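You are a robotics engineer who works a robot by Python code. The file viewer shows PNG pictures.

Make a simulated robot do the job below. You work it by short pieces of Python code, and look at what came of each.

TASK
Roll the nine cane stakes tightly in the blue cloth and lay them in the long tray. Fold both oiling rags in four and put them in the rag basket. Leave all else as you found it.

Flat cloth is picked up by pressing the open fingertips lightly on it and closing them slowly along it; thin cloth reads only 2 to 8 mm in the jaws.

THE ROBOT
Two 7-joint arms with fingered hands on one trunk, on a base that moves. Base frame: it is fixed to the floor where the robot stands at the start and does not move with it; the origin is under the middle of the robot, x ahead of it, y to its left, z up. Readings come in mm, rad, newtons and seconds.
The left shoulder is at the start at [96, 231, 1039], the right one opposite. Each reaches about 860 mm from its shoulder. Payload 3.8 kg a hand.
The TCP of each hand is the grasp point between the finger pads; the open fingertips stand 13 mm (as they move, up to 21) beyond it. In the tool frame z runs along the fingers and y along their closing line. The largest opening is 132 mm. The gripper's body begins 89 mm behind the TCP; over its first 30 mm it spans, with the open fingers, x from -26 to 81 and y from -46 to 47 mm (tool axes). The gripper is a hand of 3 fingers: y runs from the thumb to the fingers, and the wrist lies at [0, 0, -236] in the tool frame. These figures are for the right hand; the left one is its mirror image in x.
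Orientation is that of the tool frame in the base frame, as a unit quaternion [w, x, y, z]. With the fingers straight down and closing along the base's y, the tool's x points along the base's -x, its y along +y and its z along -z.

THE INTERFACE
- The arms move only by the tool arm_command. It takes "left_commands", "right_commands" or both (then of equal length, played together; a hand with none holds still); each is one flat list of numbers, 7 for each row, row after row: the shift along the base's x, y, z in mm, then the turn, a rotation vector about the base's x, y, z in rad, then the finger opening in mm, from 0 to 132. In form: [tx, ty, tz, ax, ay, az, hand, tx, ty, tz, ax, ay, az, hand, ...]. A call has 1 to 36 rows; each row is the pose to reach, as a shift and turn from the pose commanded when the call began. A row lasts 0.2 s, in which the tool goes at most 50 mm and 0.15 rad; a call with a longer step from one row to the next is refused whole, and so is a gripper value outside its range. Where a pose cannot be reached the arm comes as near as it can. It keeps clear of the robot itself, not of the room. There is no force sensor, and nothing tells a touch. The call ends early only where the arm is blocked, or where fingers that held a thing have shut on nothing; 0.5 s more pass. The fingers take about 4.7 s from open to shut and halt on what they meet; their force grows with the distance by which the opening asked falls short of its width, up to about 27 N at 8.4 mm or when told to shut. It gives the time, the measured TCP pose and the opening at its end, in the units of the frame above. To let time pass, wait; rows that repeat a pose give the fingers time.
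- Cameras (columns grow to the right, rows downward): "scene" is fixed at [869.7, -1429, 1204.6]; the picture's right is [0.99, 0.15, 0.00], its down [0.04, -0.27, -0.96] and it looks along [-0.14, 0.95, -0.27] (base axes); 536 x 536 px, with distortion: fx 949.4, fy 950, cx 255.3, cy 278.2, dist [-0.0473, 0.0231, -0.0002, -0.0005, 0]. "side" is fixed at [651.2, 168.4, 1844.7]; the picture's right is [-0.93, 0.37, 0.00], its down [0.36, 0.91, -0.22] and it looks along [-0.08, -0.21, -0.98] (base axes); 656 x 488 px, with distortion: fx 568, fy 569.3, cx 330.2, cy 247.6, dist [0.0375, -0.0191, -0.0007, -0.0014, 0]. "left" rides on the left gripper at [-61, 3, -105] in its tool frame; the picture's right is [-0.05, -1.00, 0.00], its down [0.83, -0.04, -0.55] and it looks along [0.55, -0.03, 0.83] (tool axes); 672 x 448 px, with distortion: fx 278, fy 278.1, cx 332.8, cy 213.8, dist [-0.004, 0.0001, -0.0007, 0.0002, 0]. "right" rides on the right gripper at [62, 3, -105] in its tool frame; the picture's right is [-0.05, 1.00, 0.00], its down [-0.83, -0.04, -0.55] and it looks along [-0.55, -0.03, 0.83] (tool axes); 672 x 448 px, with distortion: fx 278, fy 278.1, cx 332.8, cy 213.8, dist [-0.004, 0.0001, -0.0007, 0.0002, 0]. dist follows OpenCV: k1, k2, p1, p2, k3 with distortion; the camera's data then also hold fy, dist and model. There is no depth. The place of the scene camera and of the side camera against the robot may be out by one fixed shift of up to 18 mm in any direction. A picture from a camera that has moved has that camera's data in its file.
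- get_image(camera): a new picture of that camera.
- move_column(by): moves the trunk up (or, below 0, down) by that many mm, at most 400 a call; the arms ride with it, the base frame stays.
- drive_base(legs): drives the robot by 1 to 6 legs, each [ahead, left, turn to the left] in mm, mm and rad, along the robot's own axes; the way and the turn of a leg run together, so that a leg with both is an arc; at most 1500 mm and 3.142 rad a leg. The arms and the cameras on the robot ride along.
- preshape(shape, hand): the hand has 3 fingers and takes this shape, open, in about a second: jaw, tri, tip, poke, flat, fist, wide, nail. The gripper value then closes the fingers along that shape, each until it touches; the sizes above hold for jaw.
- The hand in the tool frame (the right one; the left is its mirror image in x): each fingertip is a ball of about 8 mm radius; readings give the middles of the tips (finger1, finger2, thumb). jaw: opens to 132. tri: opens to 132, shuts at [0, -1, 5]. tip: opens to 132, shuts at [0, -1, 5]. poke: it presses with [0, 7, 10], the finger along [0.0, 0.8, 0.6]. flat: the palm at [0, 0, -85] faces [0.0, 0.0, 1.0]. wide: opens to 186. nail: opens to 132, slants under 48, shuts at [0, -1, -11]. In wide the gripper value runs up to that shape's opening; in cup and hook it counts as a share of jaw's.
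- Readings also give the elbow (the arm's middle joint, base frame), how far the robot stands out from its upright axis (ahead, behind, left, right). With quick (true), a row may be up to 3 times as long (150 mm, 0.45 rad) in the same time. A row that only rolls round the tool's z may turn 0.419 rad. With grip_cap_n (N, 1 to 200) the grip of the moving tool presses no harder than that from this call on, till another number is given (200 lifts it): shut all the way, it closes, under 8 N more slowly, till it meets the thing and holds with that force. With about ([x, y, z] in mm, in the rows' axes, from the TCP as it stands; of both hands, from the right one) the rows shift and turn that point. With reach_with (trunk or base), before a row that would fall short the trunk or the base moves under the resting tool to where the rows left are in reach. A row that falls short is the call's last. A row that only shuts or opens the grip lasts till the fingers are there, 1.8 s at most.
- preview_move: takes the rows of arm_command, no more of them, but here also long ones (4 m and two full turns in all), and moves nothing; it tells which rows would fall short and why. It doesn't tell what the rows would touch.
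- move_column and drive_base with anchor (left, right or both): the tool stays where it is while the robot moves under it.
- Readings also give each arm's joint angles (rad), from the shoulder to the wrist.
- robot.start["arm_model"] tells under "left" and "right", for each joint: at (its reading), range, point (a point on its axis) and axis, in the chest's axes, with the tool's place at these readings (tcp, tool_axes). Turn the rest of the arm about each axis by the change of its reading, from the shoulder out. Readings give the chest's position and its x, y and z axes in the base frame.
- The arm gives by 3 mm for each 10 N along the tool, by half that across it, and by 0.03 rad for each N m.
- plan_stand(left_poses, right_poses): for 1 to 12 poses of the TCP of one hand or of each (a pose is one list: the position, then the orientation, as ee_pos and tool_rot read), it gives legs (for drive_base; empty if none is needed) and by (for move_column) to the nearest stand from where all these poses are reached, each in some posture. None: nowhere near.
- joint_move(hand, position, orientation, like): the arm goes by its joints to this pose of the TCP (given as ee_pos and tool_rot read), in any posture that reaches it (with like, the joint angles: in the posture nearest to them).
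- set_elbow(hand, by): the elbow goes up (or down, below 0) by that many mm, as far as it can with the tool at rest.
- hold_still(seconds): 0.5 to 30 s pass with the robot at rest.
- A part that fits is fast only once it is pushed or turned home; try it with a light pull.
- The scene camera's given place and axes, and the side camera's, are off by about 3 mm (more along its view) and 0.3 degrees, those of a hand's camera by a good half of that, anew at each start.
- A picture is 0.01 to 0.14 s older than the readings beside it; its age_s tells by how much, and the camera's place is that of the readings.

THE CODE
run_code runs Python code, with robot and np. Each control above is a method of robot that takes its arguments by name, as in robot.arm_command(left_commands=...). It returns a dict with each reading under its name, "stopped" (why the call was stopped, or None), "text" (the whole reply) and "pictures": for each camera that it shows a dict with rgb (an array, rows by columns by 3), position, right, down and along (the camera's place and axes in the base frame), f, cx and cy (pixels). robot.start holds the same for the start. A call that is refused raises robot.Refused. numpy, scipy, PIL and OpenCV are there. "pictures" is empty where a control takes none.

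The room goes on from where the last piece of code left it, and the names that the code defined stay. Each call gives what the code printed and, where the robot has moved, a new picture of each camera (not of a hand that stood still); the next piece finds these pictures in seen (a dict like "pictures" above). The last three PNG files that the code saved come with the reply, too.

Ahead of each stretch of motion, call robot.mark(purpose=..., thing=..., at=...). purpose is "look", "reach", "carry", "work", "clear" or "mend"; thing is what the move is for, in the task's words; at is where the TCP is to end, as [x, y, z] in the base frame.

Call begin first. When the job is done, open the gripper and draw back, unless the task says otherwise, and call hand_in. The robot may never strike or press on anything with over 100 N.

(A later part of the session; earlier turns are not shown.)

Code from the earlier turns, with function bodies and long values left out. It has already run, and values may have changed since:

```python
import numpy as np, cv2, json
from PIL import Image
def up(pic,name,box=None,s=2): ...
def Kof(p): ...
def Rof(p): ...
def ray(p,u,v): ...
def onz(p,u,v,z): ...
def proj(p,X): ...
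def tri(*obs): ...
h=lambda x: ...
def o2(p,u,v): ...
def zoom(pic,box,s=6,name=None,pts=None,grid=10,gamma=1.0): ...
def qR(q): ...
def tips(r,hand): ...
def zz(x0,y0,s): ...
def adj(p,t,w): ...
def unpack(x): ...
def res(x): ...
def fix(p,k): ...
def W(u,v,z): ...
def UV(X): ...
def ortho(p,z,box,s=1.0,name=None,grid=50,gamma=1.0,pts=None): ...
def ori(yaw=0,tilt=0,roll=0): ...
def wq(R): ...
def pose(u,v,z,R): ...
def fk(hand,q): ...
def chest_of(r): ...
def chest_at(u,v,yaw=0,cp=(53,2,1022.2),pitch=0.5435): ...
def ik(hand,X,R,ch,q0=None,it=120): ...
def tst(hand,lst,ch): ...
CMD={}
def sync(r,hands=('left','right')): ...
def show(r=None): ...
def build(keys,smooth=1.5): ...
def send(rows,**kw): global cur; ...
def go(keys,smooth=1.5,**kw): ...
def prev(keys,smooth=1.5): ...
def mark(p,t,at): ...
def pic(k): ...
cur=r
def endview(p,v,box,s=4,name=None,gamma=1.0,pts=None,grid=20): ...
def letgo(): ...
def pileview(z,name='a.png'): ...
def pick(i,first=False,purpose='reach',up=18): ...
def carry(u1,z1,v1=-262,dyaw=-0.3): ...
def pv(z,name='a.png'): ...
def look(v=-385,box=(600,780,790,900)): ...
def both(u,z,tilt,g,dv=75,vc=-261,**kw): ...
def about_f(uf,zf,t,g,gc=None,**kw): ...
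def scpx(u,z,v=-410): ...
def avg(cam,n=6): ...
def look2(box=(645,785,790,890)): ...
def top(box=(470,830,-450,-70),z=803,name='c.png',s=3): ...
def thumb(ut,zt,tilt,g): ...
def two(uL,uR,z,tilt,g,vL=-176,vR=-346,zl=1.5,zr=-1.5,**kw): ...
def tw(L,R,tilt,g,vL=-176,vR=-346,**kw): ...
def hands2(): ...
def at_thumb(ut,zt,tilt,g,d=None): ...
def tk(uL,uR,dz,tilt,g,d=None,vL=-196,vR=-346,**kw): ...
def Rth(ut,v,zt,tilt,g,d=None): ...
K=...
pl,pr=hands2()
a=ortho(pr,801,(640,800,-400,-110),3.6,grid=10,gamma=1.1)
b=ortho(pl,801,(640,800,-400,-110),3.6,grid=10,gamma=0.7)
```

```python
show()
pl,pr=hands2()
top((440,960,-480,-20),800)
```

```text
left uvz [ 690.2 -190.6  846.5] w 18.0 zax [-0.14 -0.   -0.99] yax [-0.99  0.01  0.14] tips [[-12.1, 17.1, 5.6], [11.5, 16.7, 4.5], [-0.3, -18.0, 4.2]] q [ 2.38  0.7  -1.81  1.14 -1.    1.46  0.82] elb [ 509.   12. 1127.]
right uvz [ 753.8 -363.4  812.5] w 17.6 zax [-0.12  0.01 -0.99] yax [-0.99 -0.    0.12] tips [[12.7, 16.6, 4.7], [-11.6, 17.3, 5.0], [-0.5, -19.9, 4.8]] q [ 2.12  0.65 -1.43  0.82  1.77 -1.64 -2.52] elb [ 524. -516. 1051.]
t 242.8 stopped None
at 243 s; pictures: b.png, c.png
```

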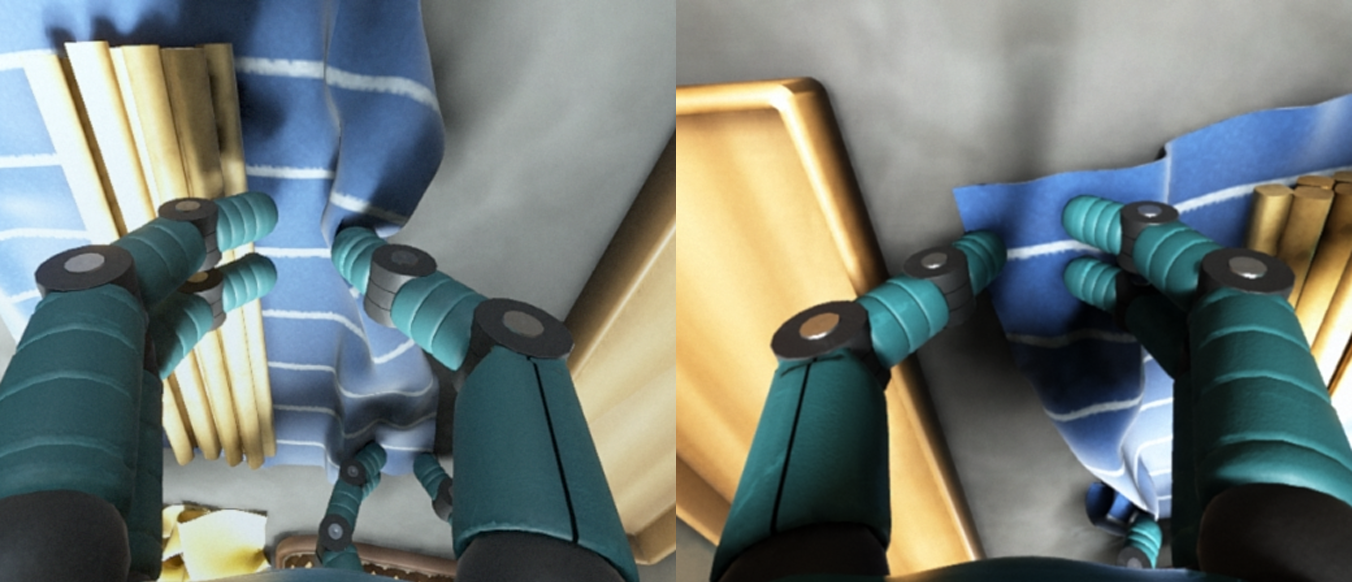

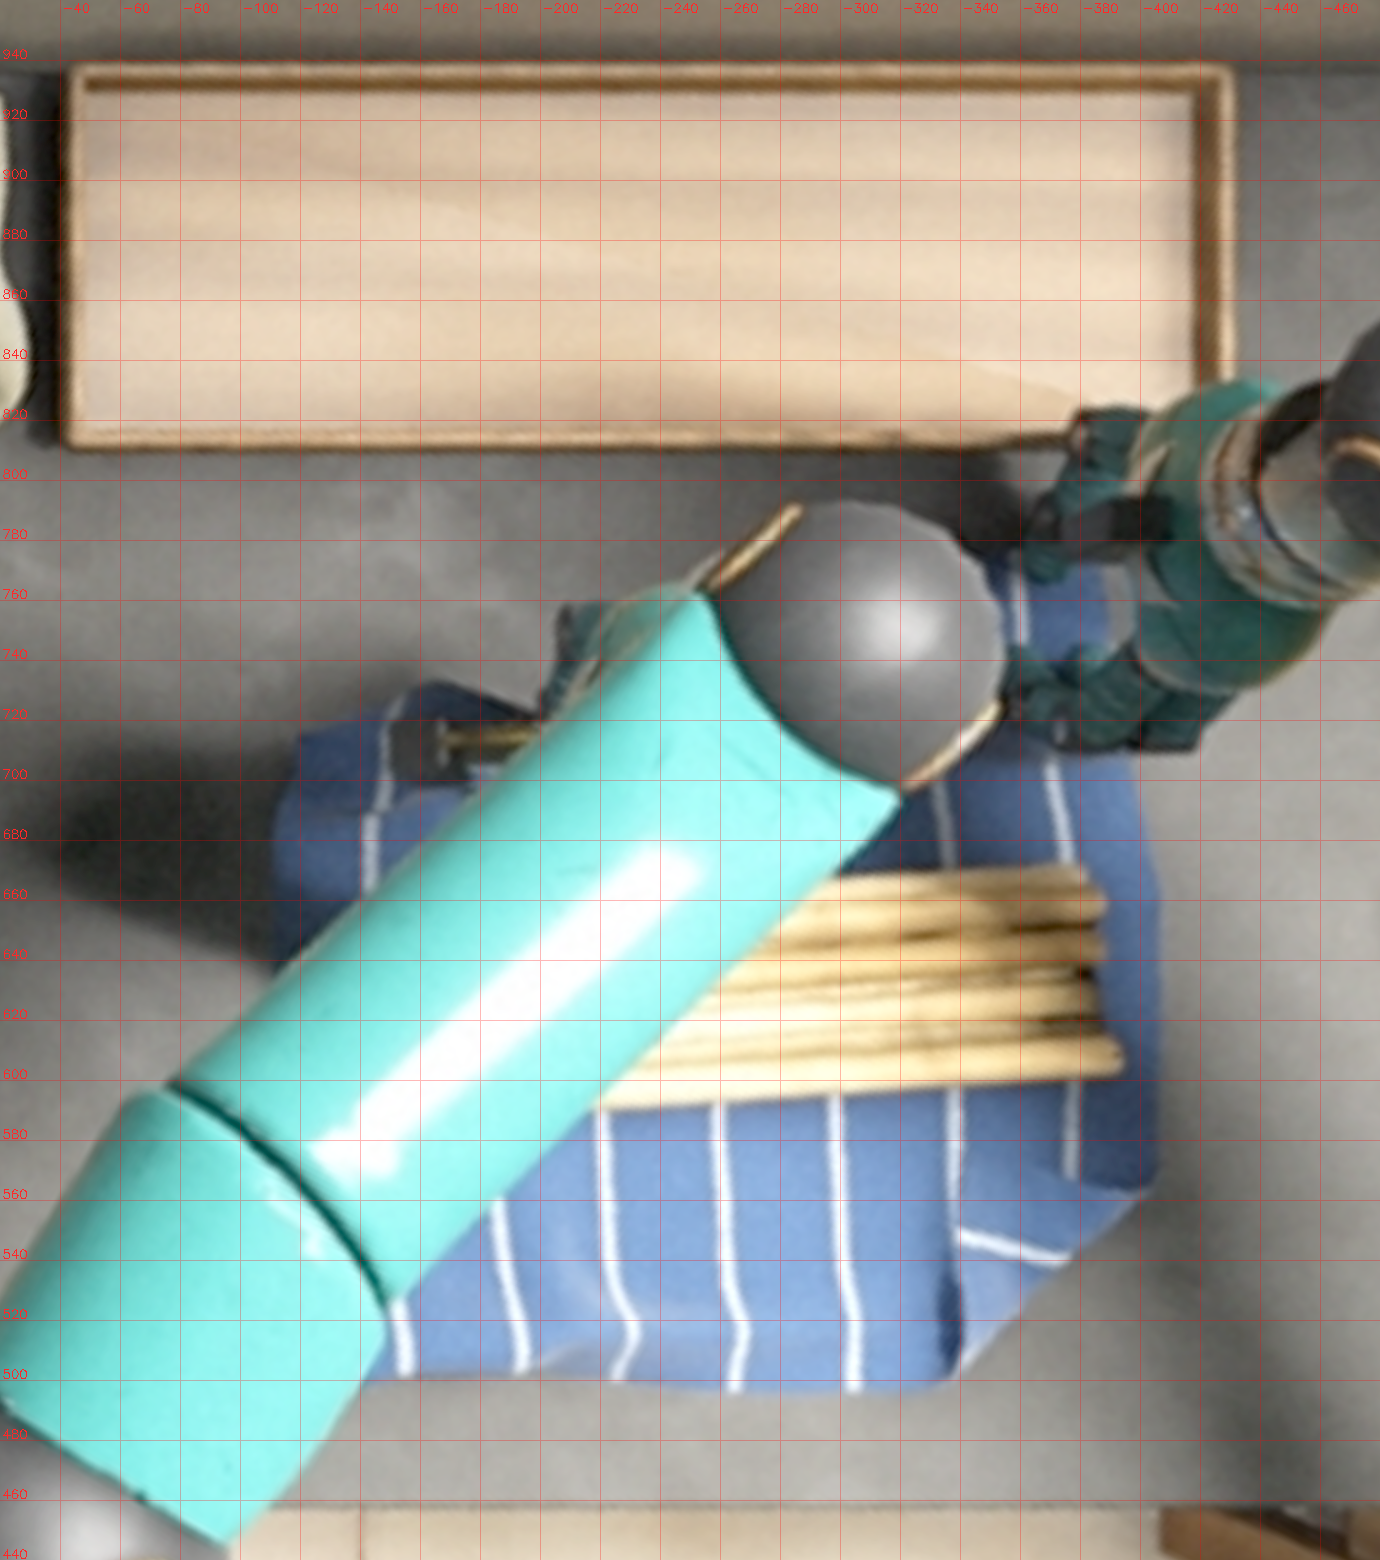

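```python
ps=avg('scene',4)
endview(ps,-200,(560,820,785,900),5,'a.png',grid=10,gamma=0.9)
Image.fromarray(zoom(pl,(280,0,520,400),3.2,gamma=0.8,grid=20)).save('b.png')
Image.fromarray(zoom(pr,(220,120,480,448),3.6,gamma=1.0,grid=20)).save('c.png')
```

```text
at 243 s; pictures: a.png, b.png, c.png
```

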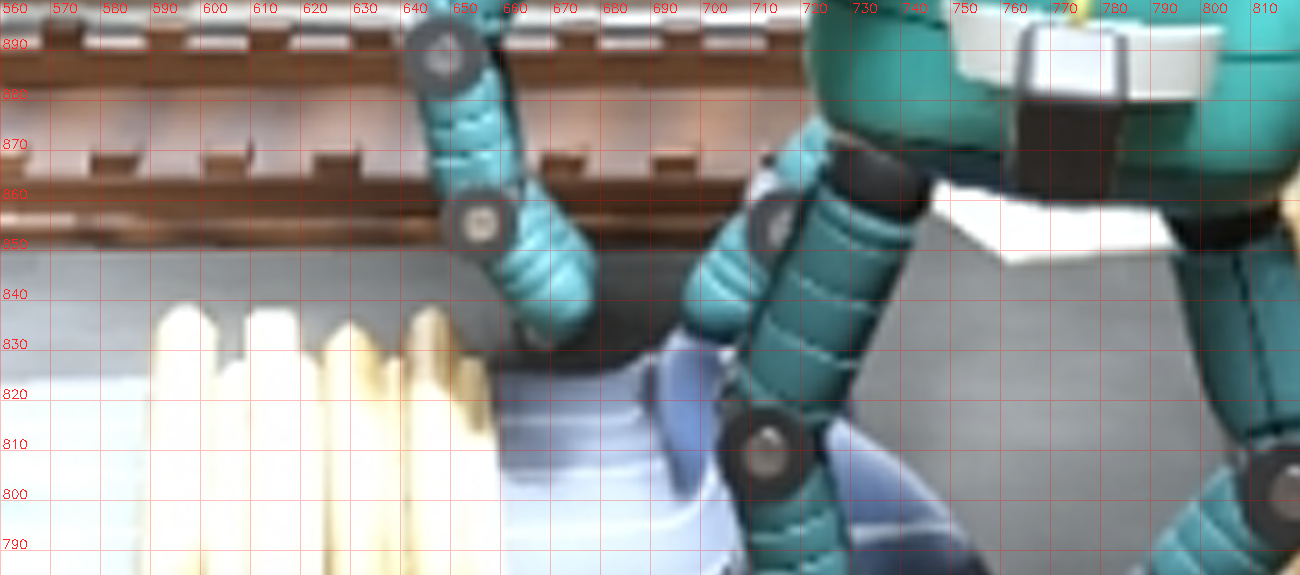

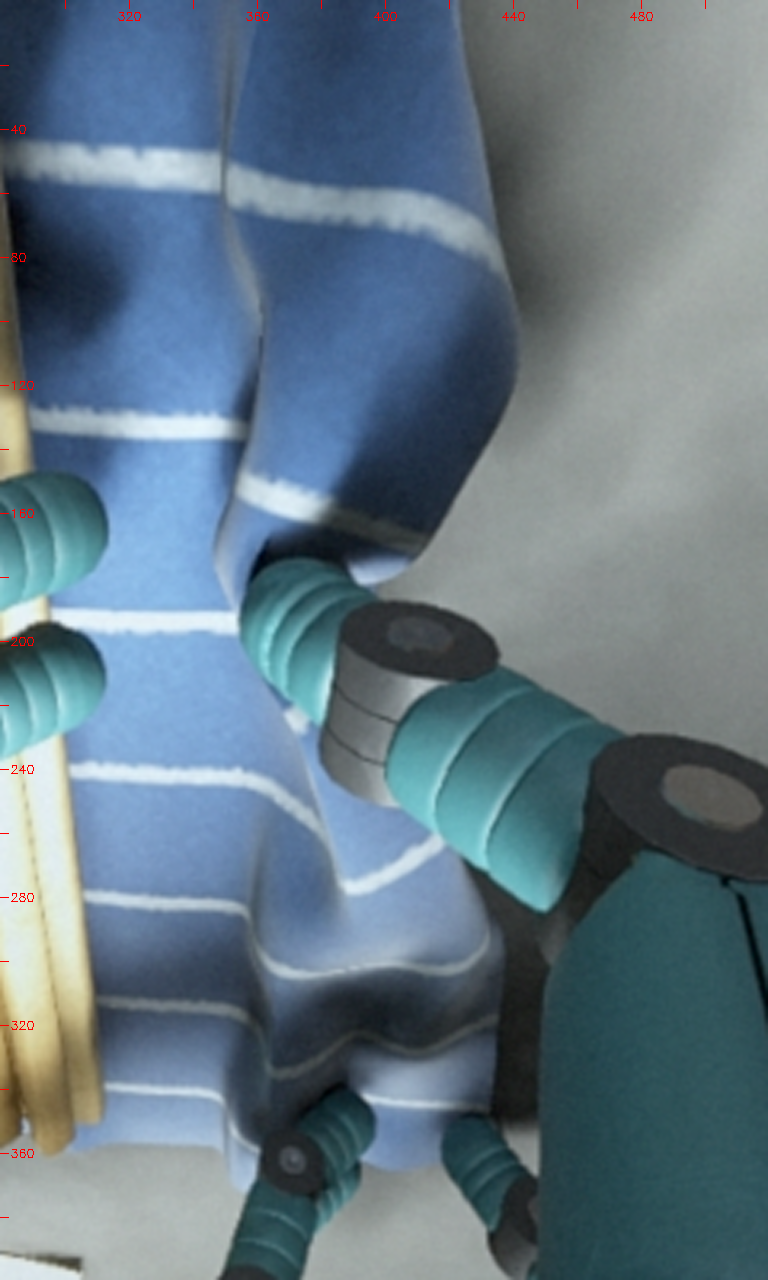

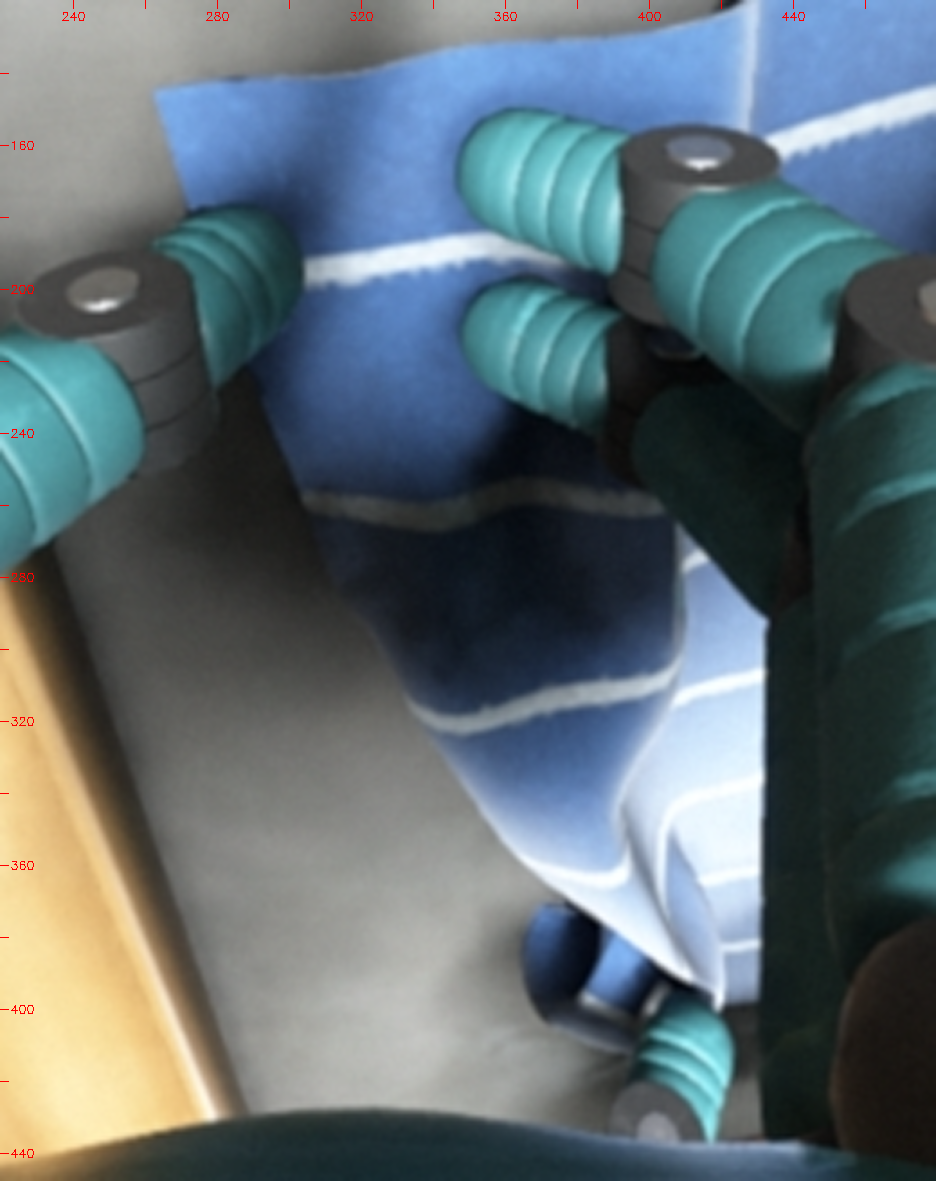

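```python
sd=avg('side',4)
def U3(*obs):
    X,res=tri(*obs);return UV(X).round(1),res
def sp(u,v,z=800): 
    q=proj(sd,W(u,v,z)[None])[0];return (sd,q[0],q[1])
print('s6',U3((pl,436,319),(pr,304,258)))
print('s5',U3((pl,433,291),(pr,334,316)))
print('s4',U3((pl,418,263),(pr,365,358)))
print('s1 end',U3((pl,437,85),sp(726,-152)))
print('s1 fold',U3((pl,351,55),sp(697,-148)))
print('s2 end',U3((pl,412,170),(pr,380,396)))
print('bulge',U3((pl,442,110),sp(733,-165)),U3((pl,442,110),(pr,366,388)))
for nm,(x,y) in dict(s1low=(350,50),s2low=(355,135),s3low=(352,194),s4low=(355,242)).items():
    print(nm,UV(onz(pl,x,y,802)).round(0))
Image.fromarray(zoom(pr,(340,340,450,440),9,gamma=0.8,grid=10)).save('a.png')
ortho(sd,810,(640,780,-230,-90),7,'c.png',grid=20,gamma=0.7)
Image.fromarray(zoom(pl,(320,0,470,230),5,gamma=0.6,grid=10)).save('b.png')
```

```text
s6 (array([ 770.3, -317.4,  800.8]), [1.8, 1.8])
s5 (array([ 756.4, -275.6,  811.1]), [1.7, 1.7])
s4 (array([ 738.2, -242.4,  822.1]), [1.3, 1.3])
s1 end (array([ 724.1, -143.9,  834. ]), [0.0, 0.0])
s1 fold (array([ 694.4, -133.6,  862.5]), [0.8, 0.8])
s2 end (array([ 724. , -183.5,  822.4]), [0.1, 0.1])
bulge (array([ 730.8, -156.3,  825.5]), [2.2, 2.2]) (array([ 732.7, -158.8,  805.3]), [2.0, 2.0])
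s1low [ 688. -136.  802.]
s2low [ 694. -175.  802.]
s3low [ 696. -212.  802.]
s4low [ 701. -249.  802.]
at 243 s; pictures: a.png, c.png, b.png
```

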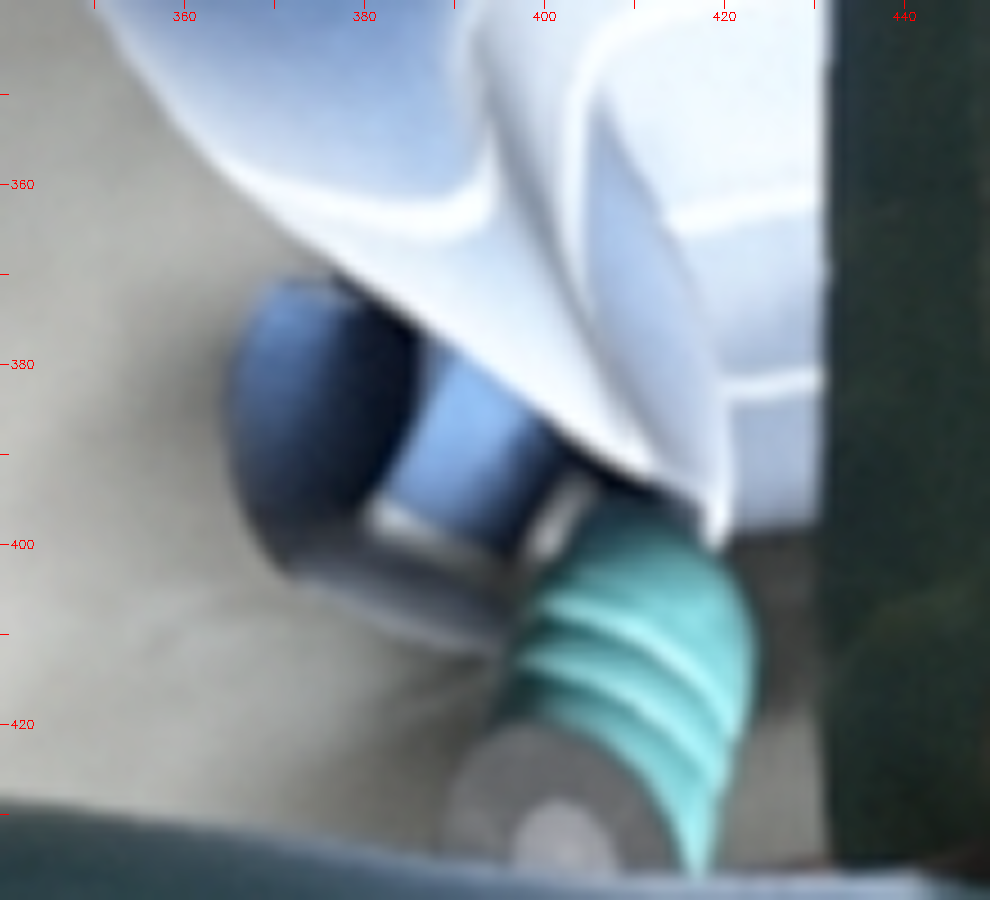

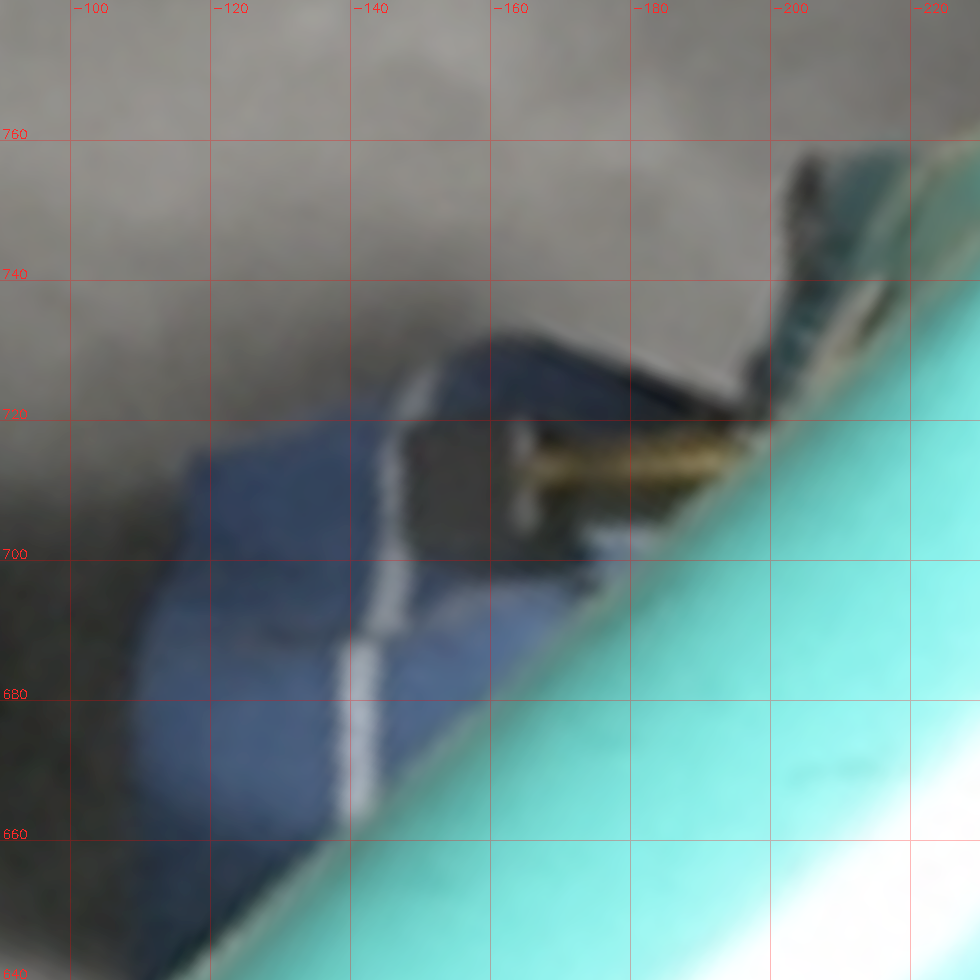

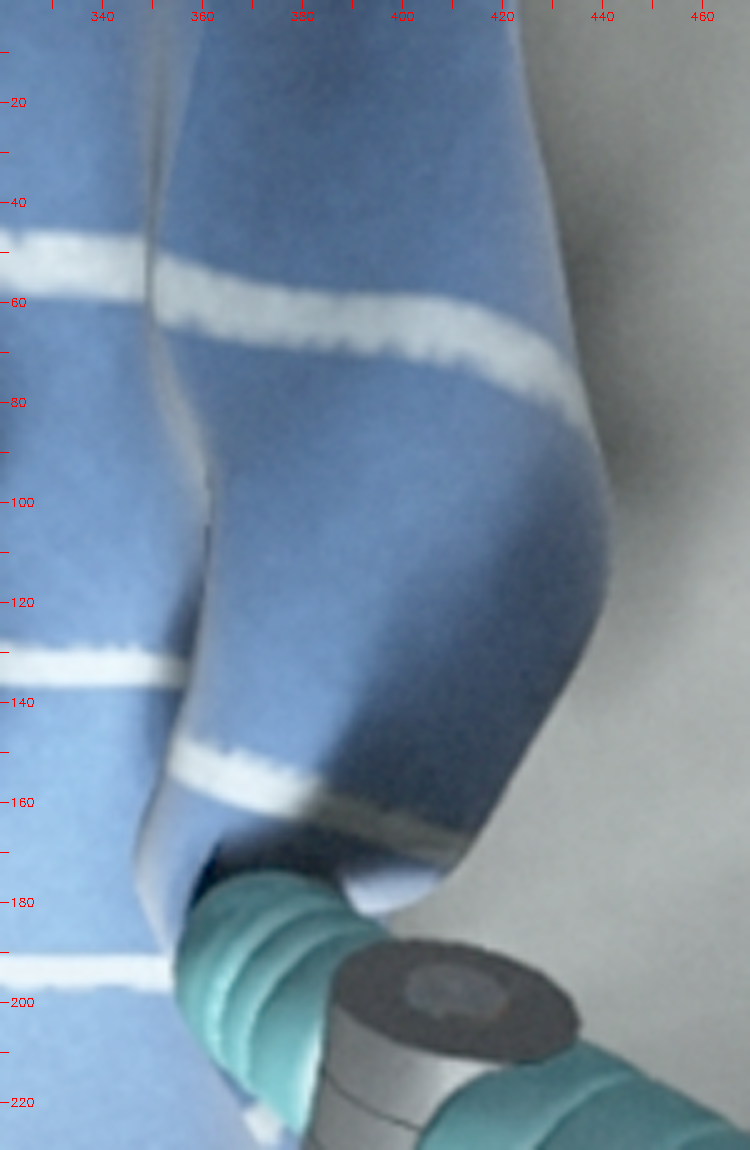

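```python
mark('work','blue cloth',(748,-170,815))
r=go([dict(L=Rth(721,-174,843,8,18),n=1.5),dict(L=Rth(721,-170,816,8,18),v=18),dict(L=Rth(722,-170,808,8,18),n=1.5),dict(L=Rth(723,-170,808,8,18),n=1),dict(L=Rth(766,-168,808,7,18),v=10)])
show()
pl,pr=hands2()
top((600,830,-450,-70),803)
```

```text
left uvz [ 748.  -169.4  819.1] w 17.6 zax [-0.12 -0.   -0.99] yax [-0.99  0.    0.12] tips [[-12.1, 17.1, 5.6], [11.5, 16.7, 4.5], [-0.3, -18.0, 4.2]] q [ 2.28  0.58 -1.81  0.78 -1.03  1.51  0.61] elb [ 520.  -19. 1086.]
right uvz [ 753.9 -363.5  812. ] w 18.7 zax [-0.12  0.   -0.99] yax [-0.99 -0.    0.12] tips [[12.7, 16.6, 4.7], [-11.6, 17.3, 5.0], [-0.3, -18.4, 3.7]] q [ 2.11  0.65 -1.43  0.82  1.77 -1.64 -2.52] elb [ 524. -516. 1050.]
t 245.7 stopped None
at 246 s; pictures: scene, left, side, b.png, c.png
```

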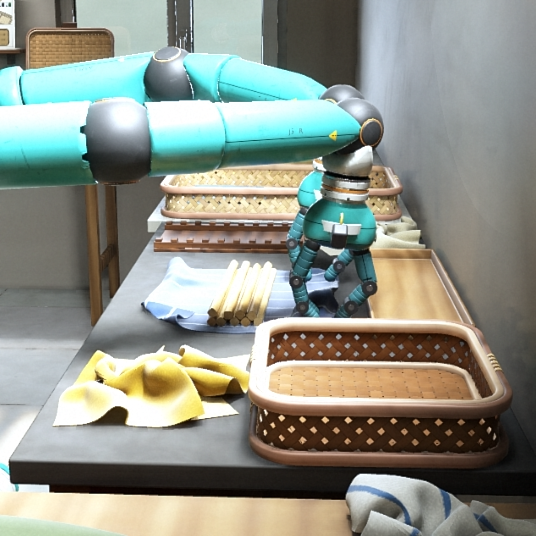

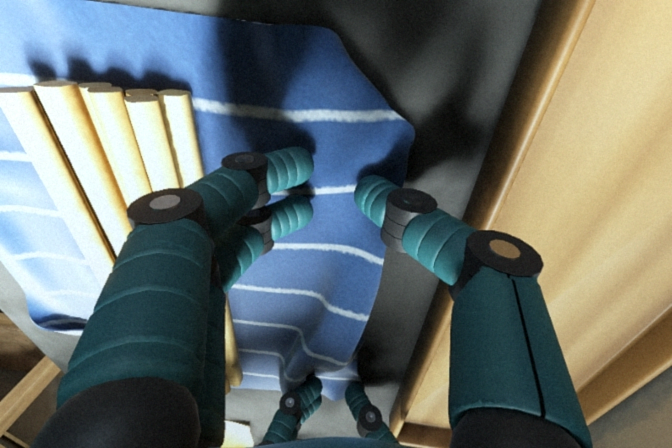

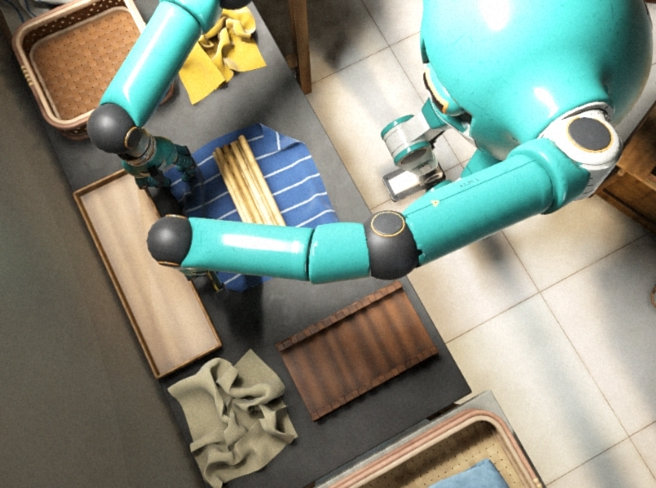

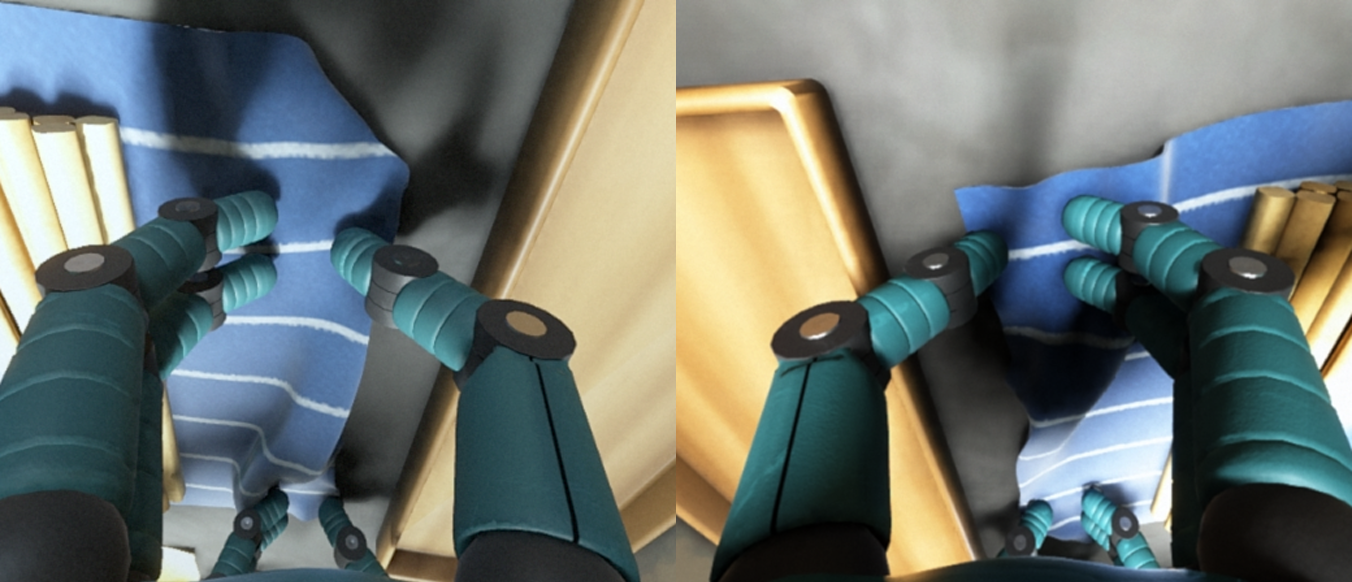

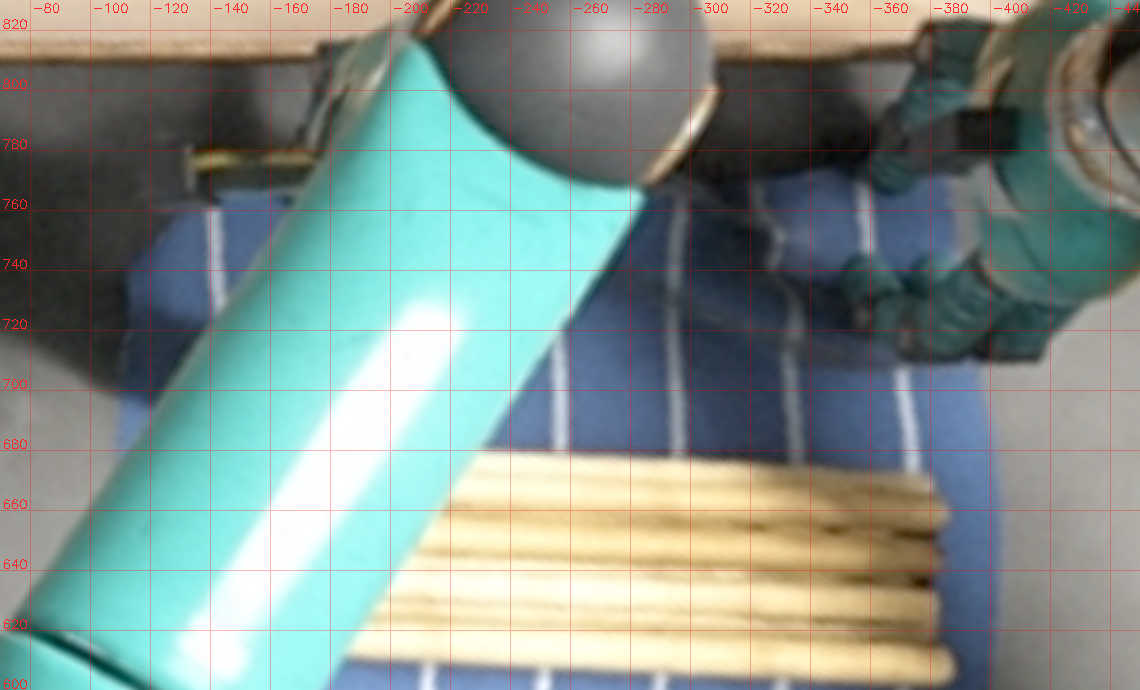

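```python
top((480,830,-450,-70),803,s=3)
a=ortho(pl,802,(480,820,-430,-80),3,grid=20,gamma=0.8,name='a.png')
Image.fromarray(np.hstack([zoom(pl,(300,10,440,400),3,gamma=0.6,grid=20),zoom(pr,(240,130,420,448),3,gamma=0.7,grid=20)[:1170] if False else cv2.copyMakeBorder(zoom(pr,(240,130,420,448),3,gamma=0.7,grid=20),0,216,0,0,0)])).save('b.png')
print(np.array([UV(t) for t in tips(cur,'left')]).round(1),np.array([UV(t) for t in tips(cur,'right')]).round(1), UV(CMD['left'][0]),UV(CMD['right'][0]))
print(cur['text'][:900])
```

```text
[[ 730.4 -157.3  815.5]
 [ 730.9 -180.9  816.6]
 [ 765.4 -169.2  812.8]] [[ 737.  -376.2  809.2]
 [ 736.1 -351.9  809.1]
 [ 771.8 -363.1  806.2]] [ 748.80884851 -168.          813.63709238] [ 754.80884851 -364.          809.63709238]
clock: 245.7
left_ee_pos: [761.8, -89.0, 819.1]
left_tool_rot: [0.045, 0.741, -0.669, -0.038]
left_width: 17.6
left_shape: jaw
left_fingertips: [[-12.1, 17.1, 5.6], [11.5, 16.7, 4.5], [-0.3, -18.0, 4.2]]
left_joint angles: [2.276, 0.576, -1.806, 0.782, -1.035, 1.51, 0.606]
left_elbow: [519.0, 36.0, 1085.9]
right_ee_pos: [788.3, -281.3, 812.0]
right_tool_rot: [0.042, 0.744, -0.666, -0.041]
right_width: 18.7
right_shape: jaw
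right_fingertips: [[12.7, 16.6, 4.7], [-11.6, 17.3, 5.0], [-0.3, -18.4, 3.7]]
right_joint angles: [2.114, 0.653, -1.428, 0.815, 1.768, -1.637, -2.519]
right_elbow: [576.0, -456.9, 1050.0]
left joints allow a turn about the tool's z of: [3.665, -2.443]
trunk travel left (down, up): [-323.0, 159.0]
robot x, y, heading: [129.7, -238.7, 0.112]
stands out: [730.0, 280.0, 310.0, 340.0]
chest position: [179.1, -233.5, 1024.2]
chest axes: [[0.8527, 0.0941, -0.5138], [-0.1097,
at 246 s; pictures: c.png, a.png, b.png
```

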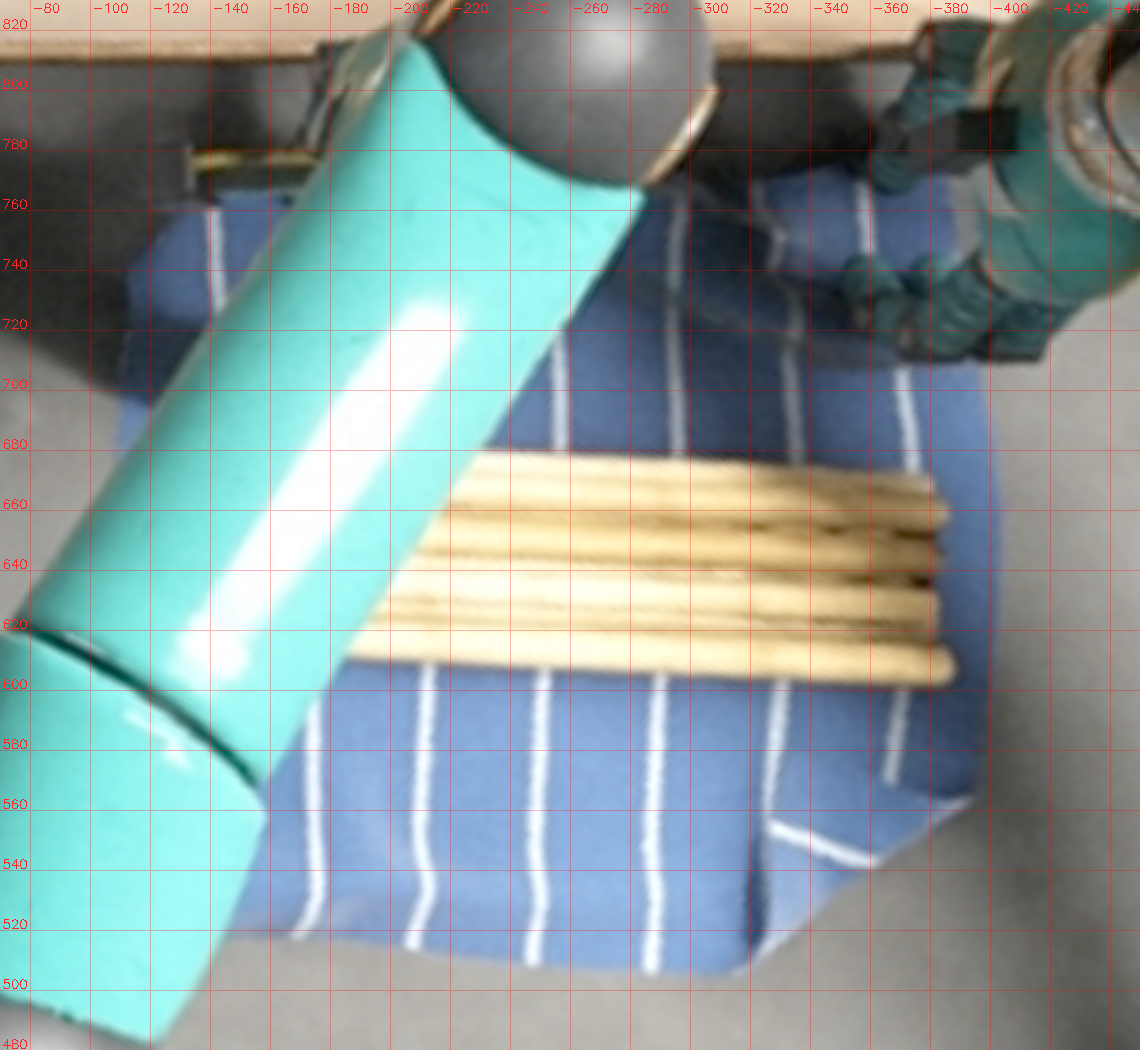

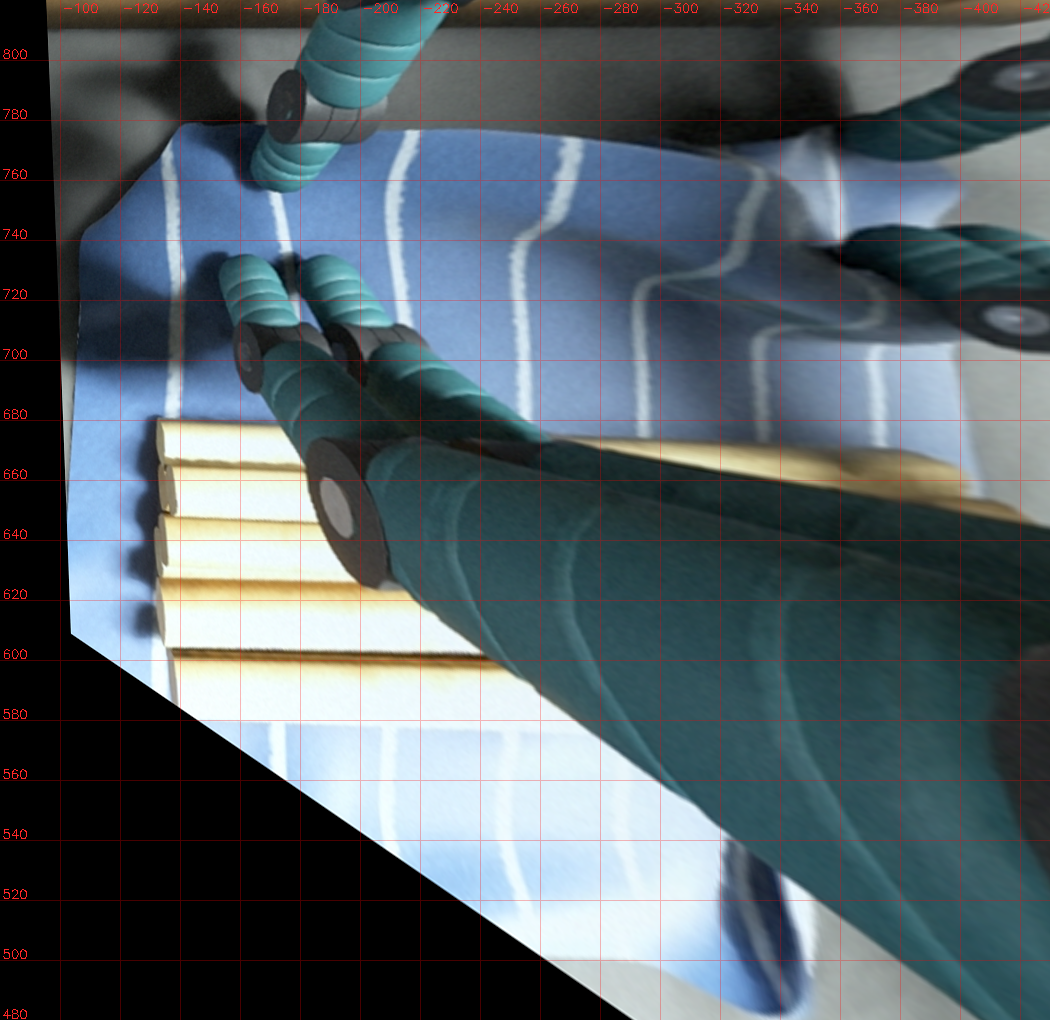

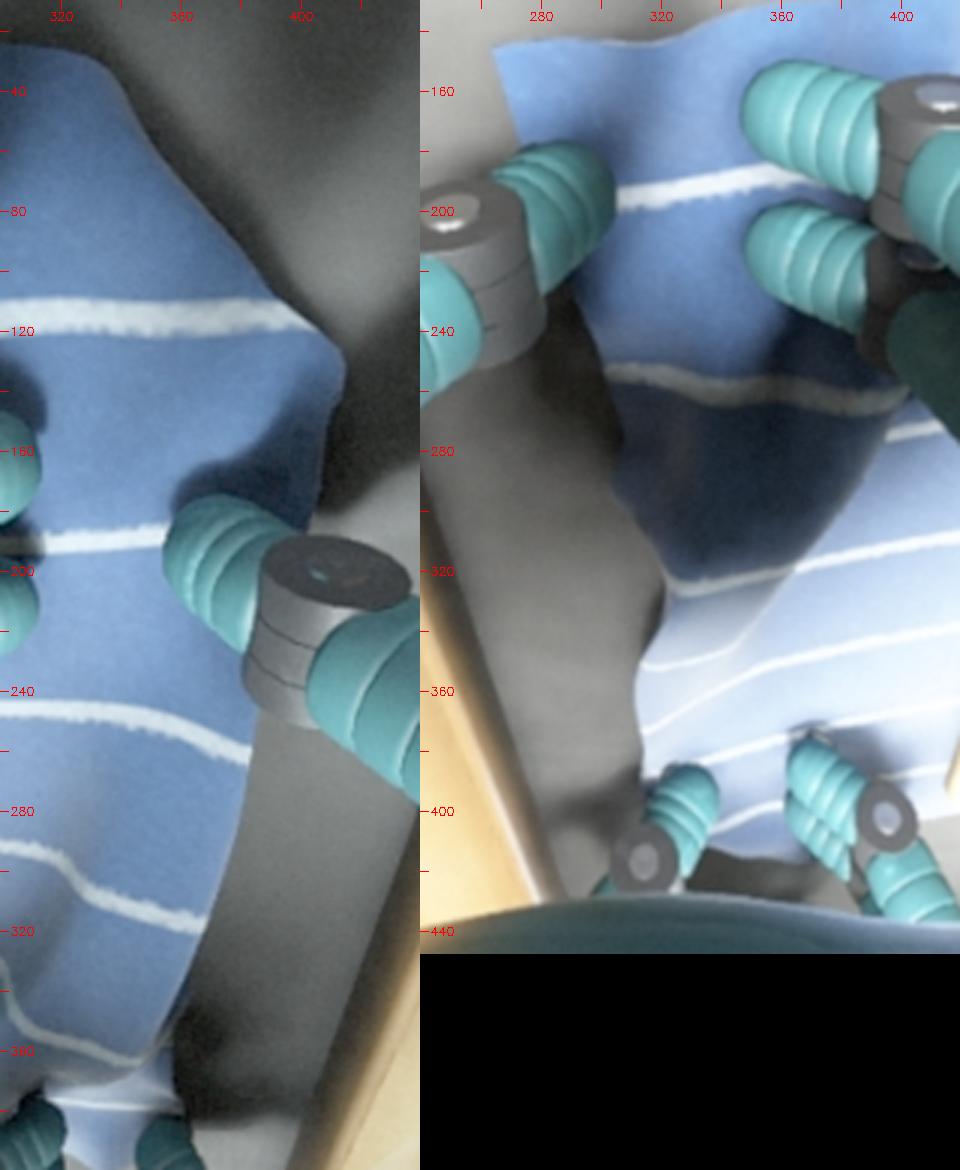

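```python
mark('reach','blue cloth',(750,-265,812))
zL=809.3;zR=804.6
r=go([dict(L=Rth(766,-169,819,5,18),R=Rth(772,-364,zR,5.5,18),n=1.3),
      dict(L=Rth(773.5,-172,817,3,18),R=Rth(772,-364,zR,4.5,18),n=1.2),
      dict(L=Rth(773.5,-172,zL,3,18),n=1.5),dict(L=Rth(773.5,-172,zL,3,18),n=1)])
print(np.array([UV(t) for t in tips(cur,'left')]).round(1),np.array([UV(t) for t in tips(cur,'right')]).round(1))
pl,pr=hands2()
```

```text
[[ 740.  -160.6  813.2]
 [ 740.4 -184.2  814.4]
 [ 775.1 -172.5  813.1]] [[ 737.6 -376.2  807.2]
 [ 736.8 -351.9  807. ]
 [ 772.5 -363.4  806.4]]
at 248 s; pictures: scene, left, side, b.png
```

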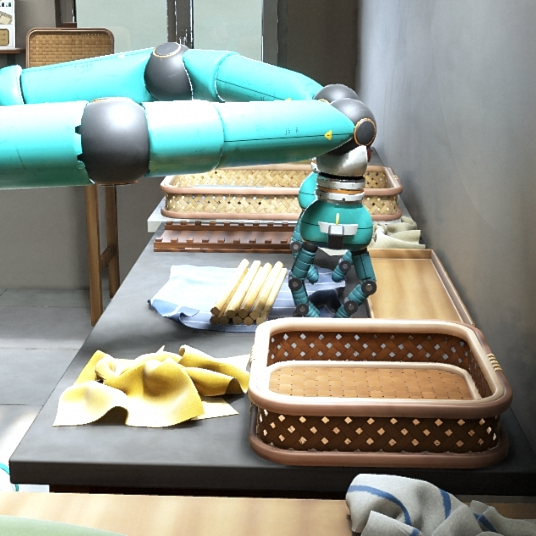

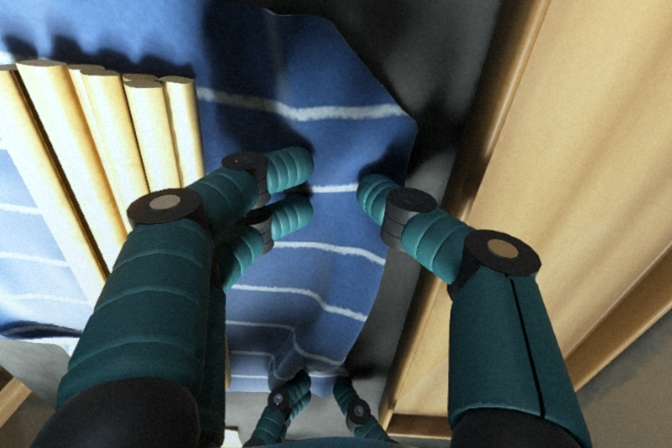

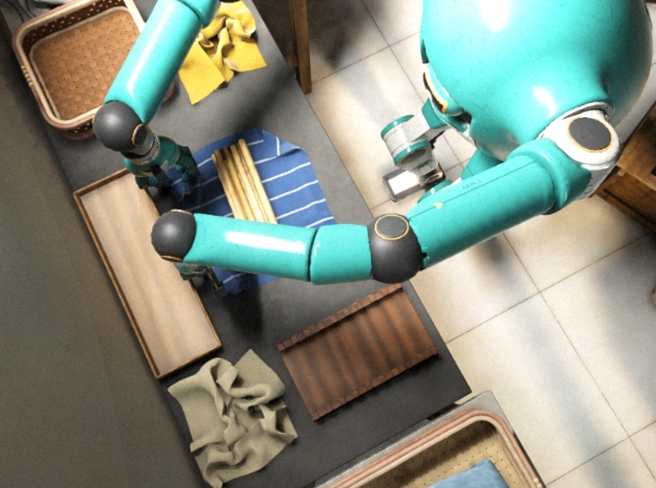

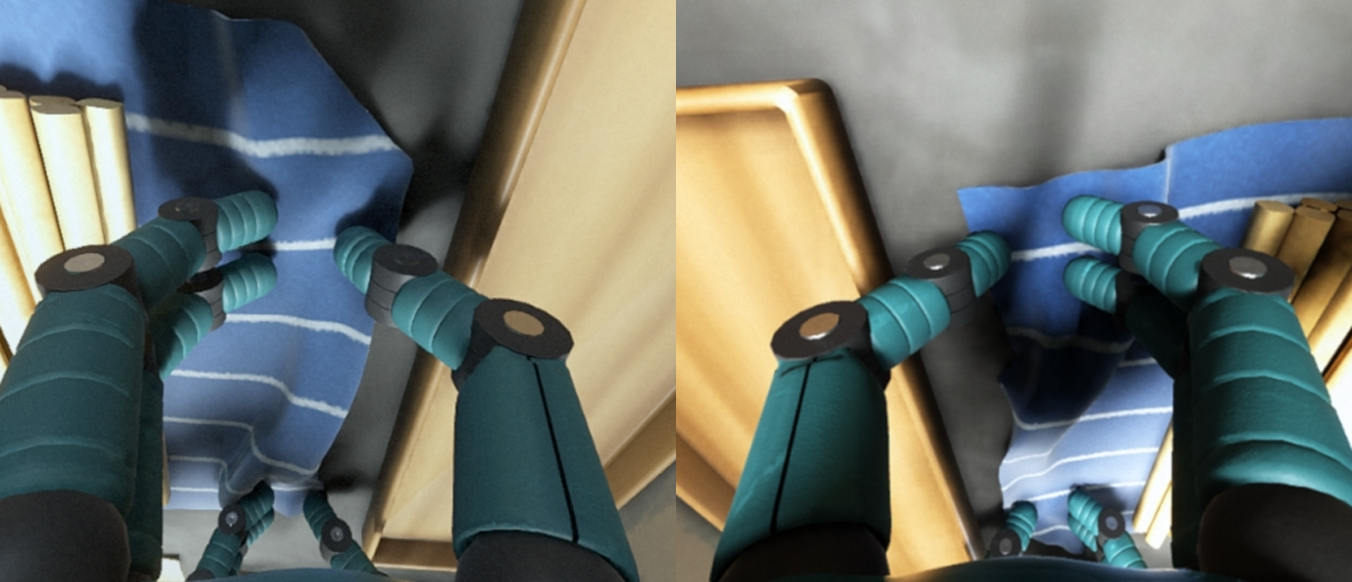

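```python
mark('work','blue cloth',(735,-265,860))
r=go([dict(L=Rth(753,-172,zL,3,0,7),R=Rth(751,-364,zR,4.5,0,7),n=5),dict(L=Rth(753,-172,zL,3,0,7),R=Rth(751,-364,zR,4.5,0,7),n=2.5)],grip_cap_n=16)
print(cur['left_fingertips'],cur['right_fingertips'])
r=go([dict(L=((744,-174,828),ori(90,3),0),R=((742,-362,824),ori(90,4),0),v=9),dict(L=((730,-174,860),ori(90,3),0),R=((726,-362,858),ori(90,3),0),v=14)])
show()
pl,pr=hands2()
ps=avg('scene');endview(ps,-270,(560,820,785,900),5,'a.png',grid=10,gamma=0.9)
```

```text
[[-12.0, 7.3, 2.6], [12.4, 7.3, 3.2], [0.7, -5.7, 0.4]] [[11.9, 6.3, 3.5], [-12.1, 3.3, 2.5], [0.2, -4.7, 0.4]]
left uvz [ 730.5 -174.7  860.2] w 2.2 zax [-0.06 -0.   -1.  ] yax [-1.    0.    0.06] tips [[-11.7, 5.9, 4.0], [12.1, 7.0, 4.1], [-0.3, -5.4, 2.2]] q [ 2.38  0.69 -1.8   1.04 -1.06  1.47  0.75] elb [ 510.   10. 1125.]
right uvz [ 726.1 -362.   858.4] w 2.2 zax [-0.06  0.   -1.  ] yax [-1.   -0.    0.06] tips [[11.9, 6.3, 3.5], [-12.2, 1.1, 1.8], [0.4, -4.1, 1.1]] q [ 2.18  0.81 -1.42  1.14  1.78 -1.63 -2.33] elb [ 513. -559. 1083.]
t 251.8 stopped None
at 252 s; pictures: scene, right, left, side, b.png, a.png
```

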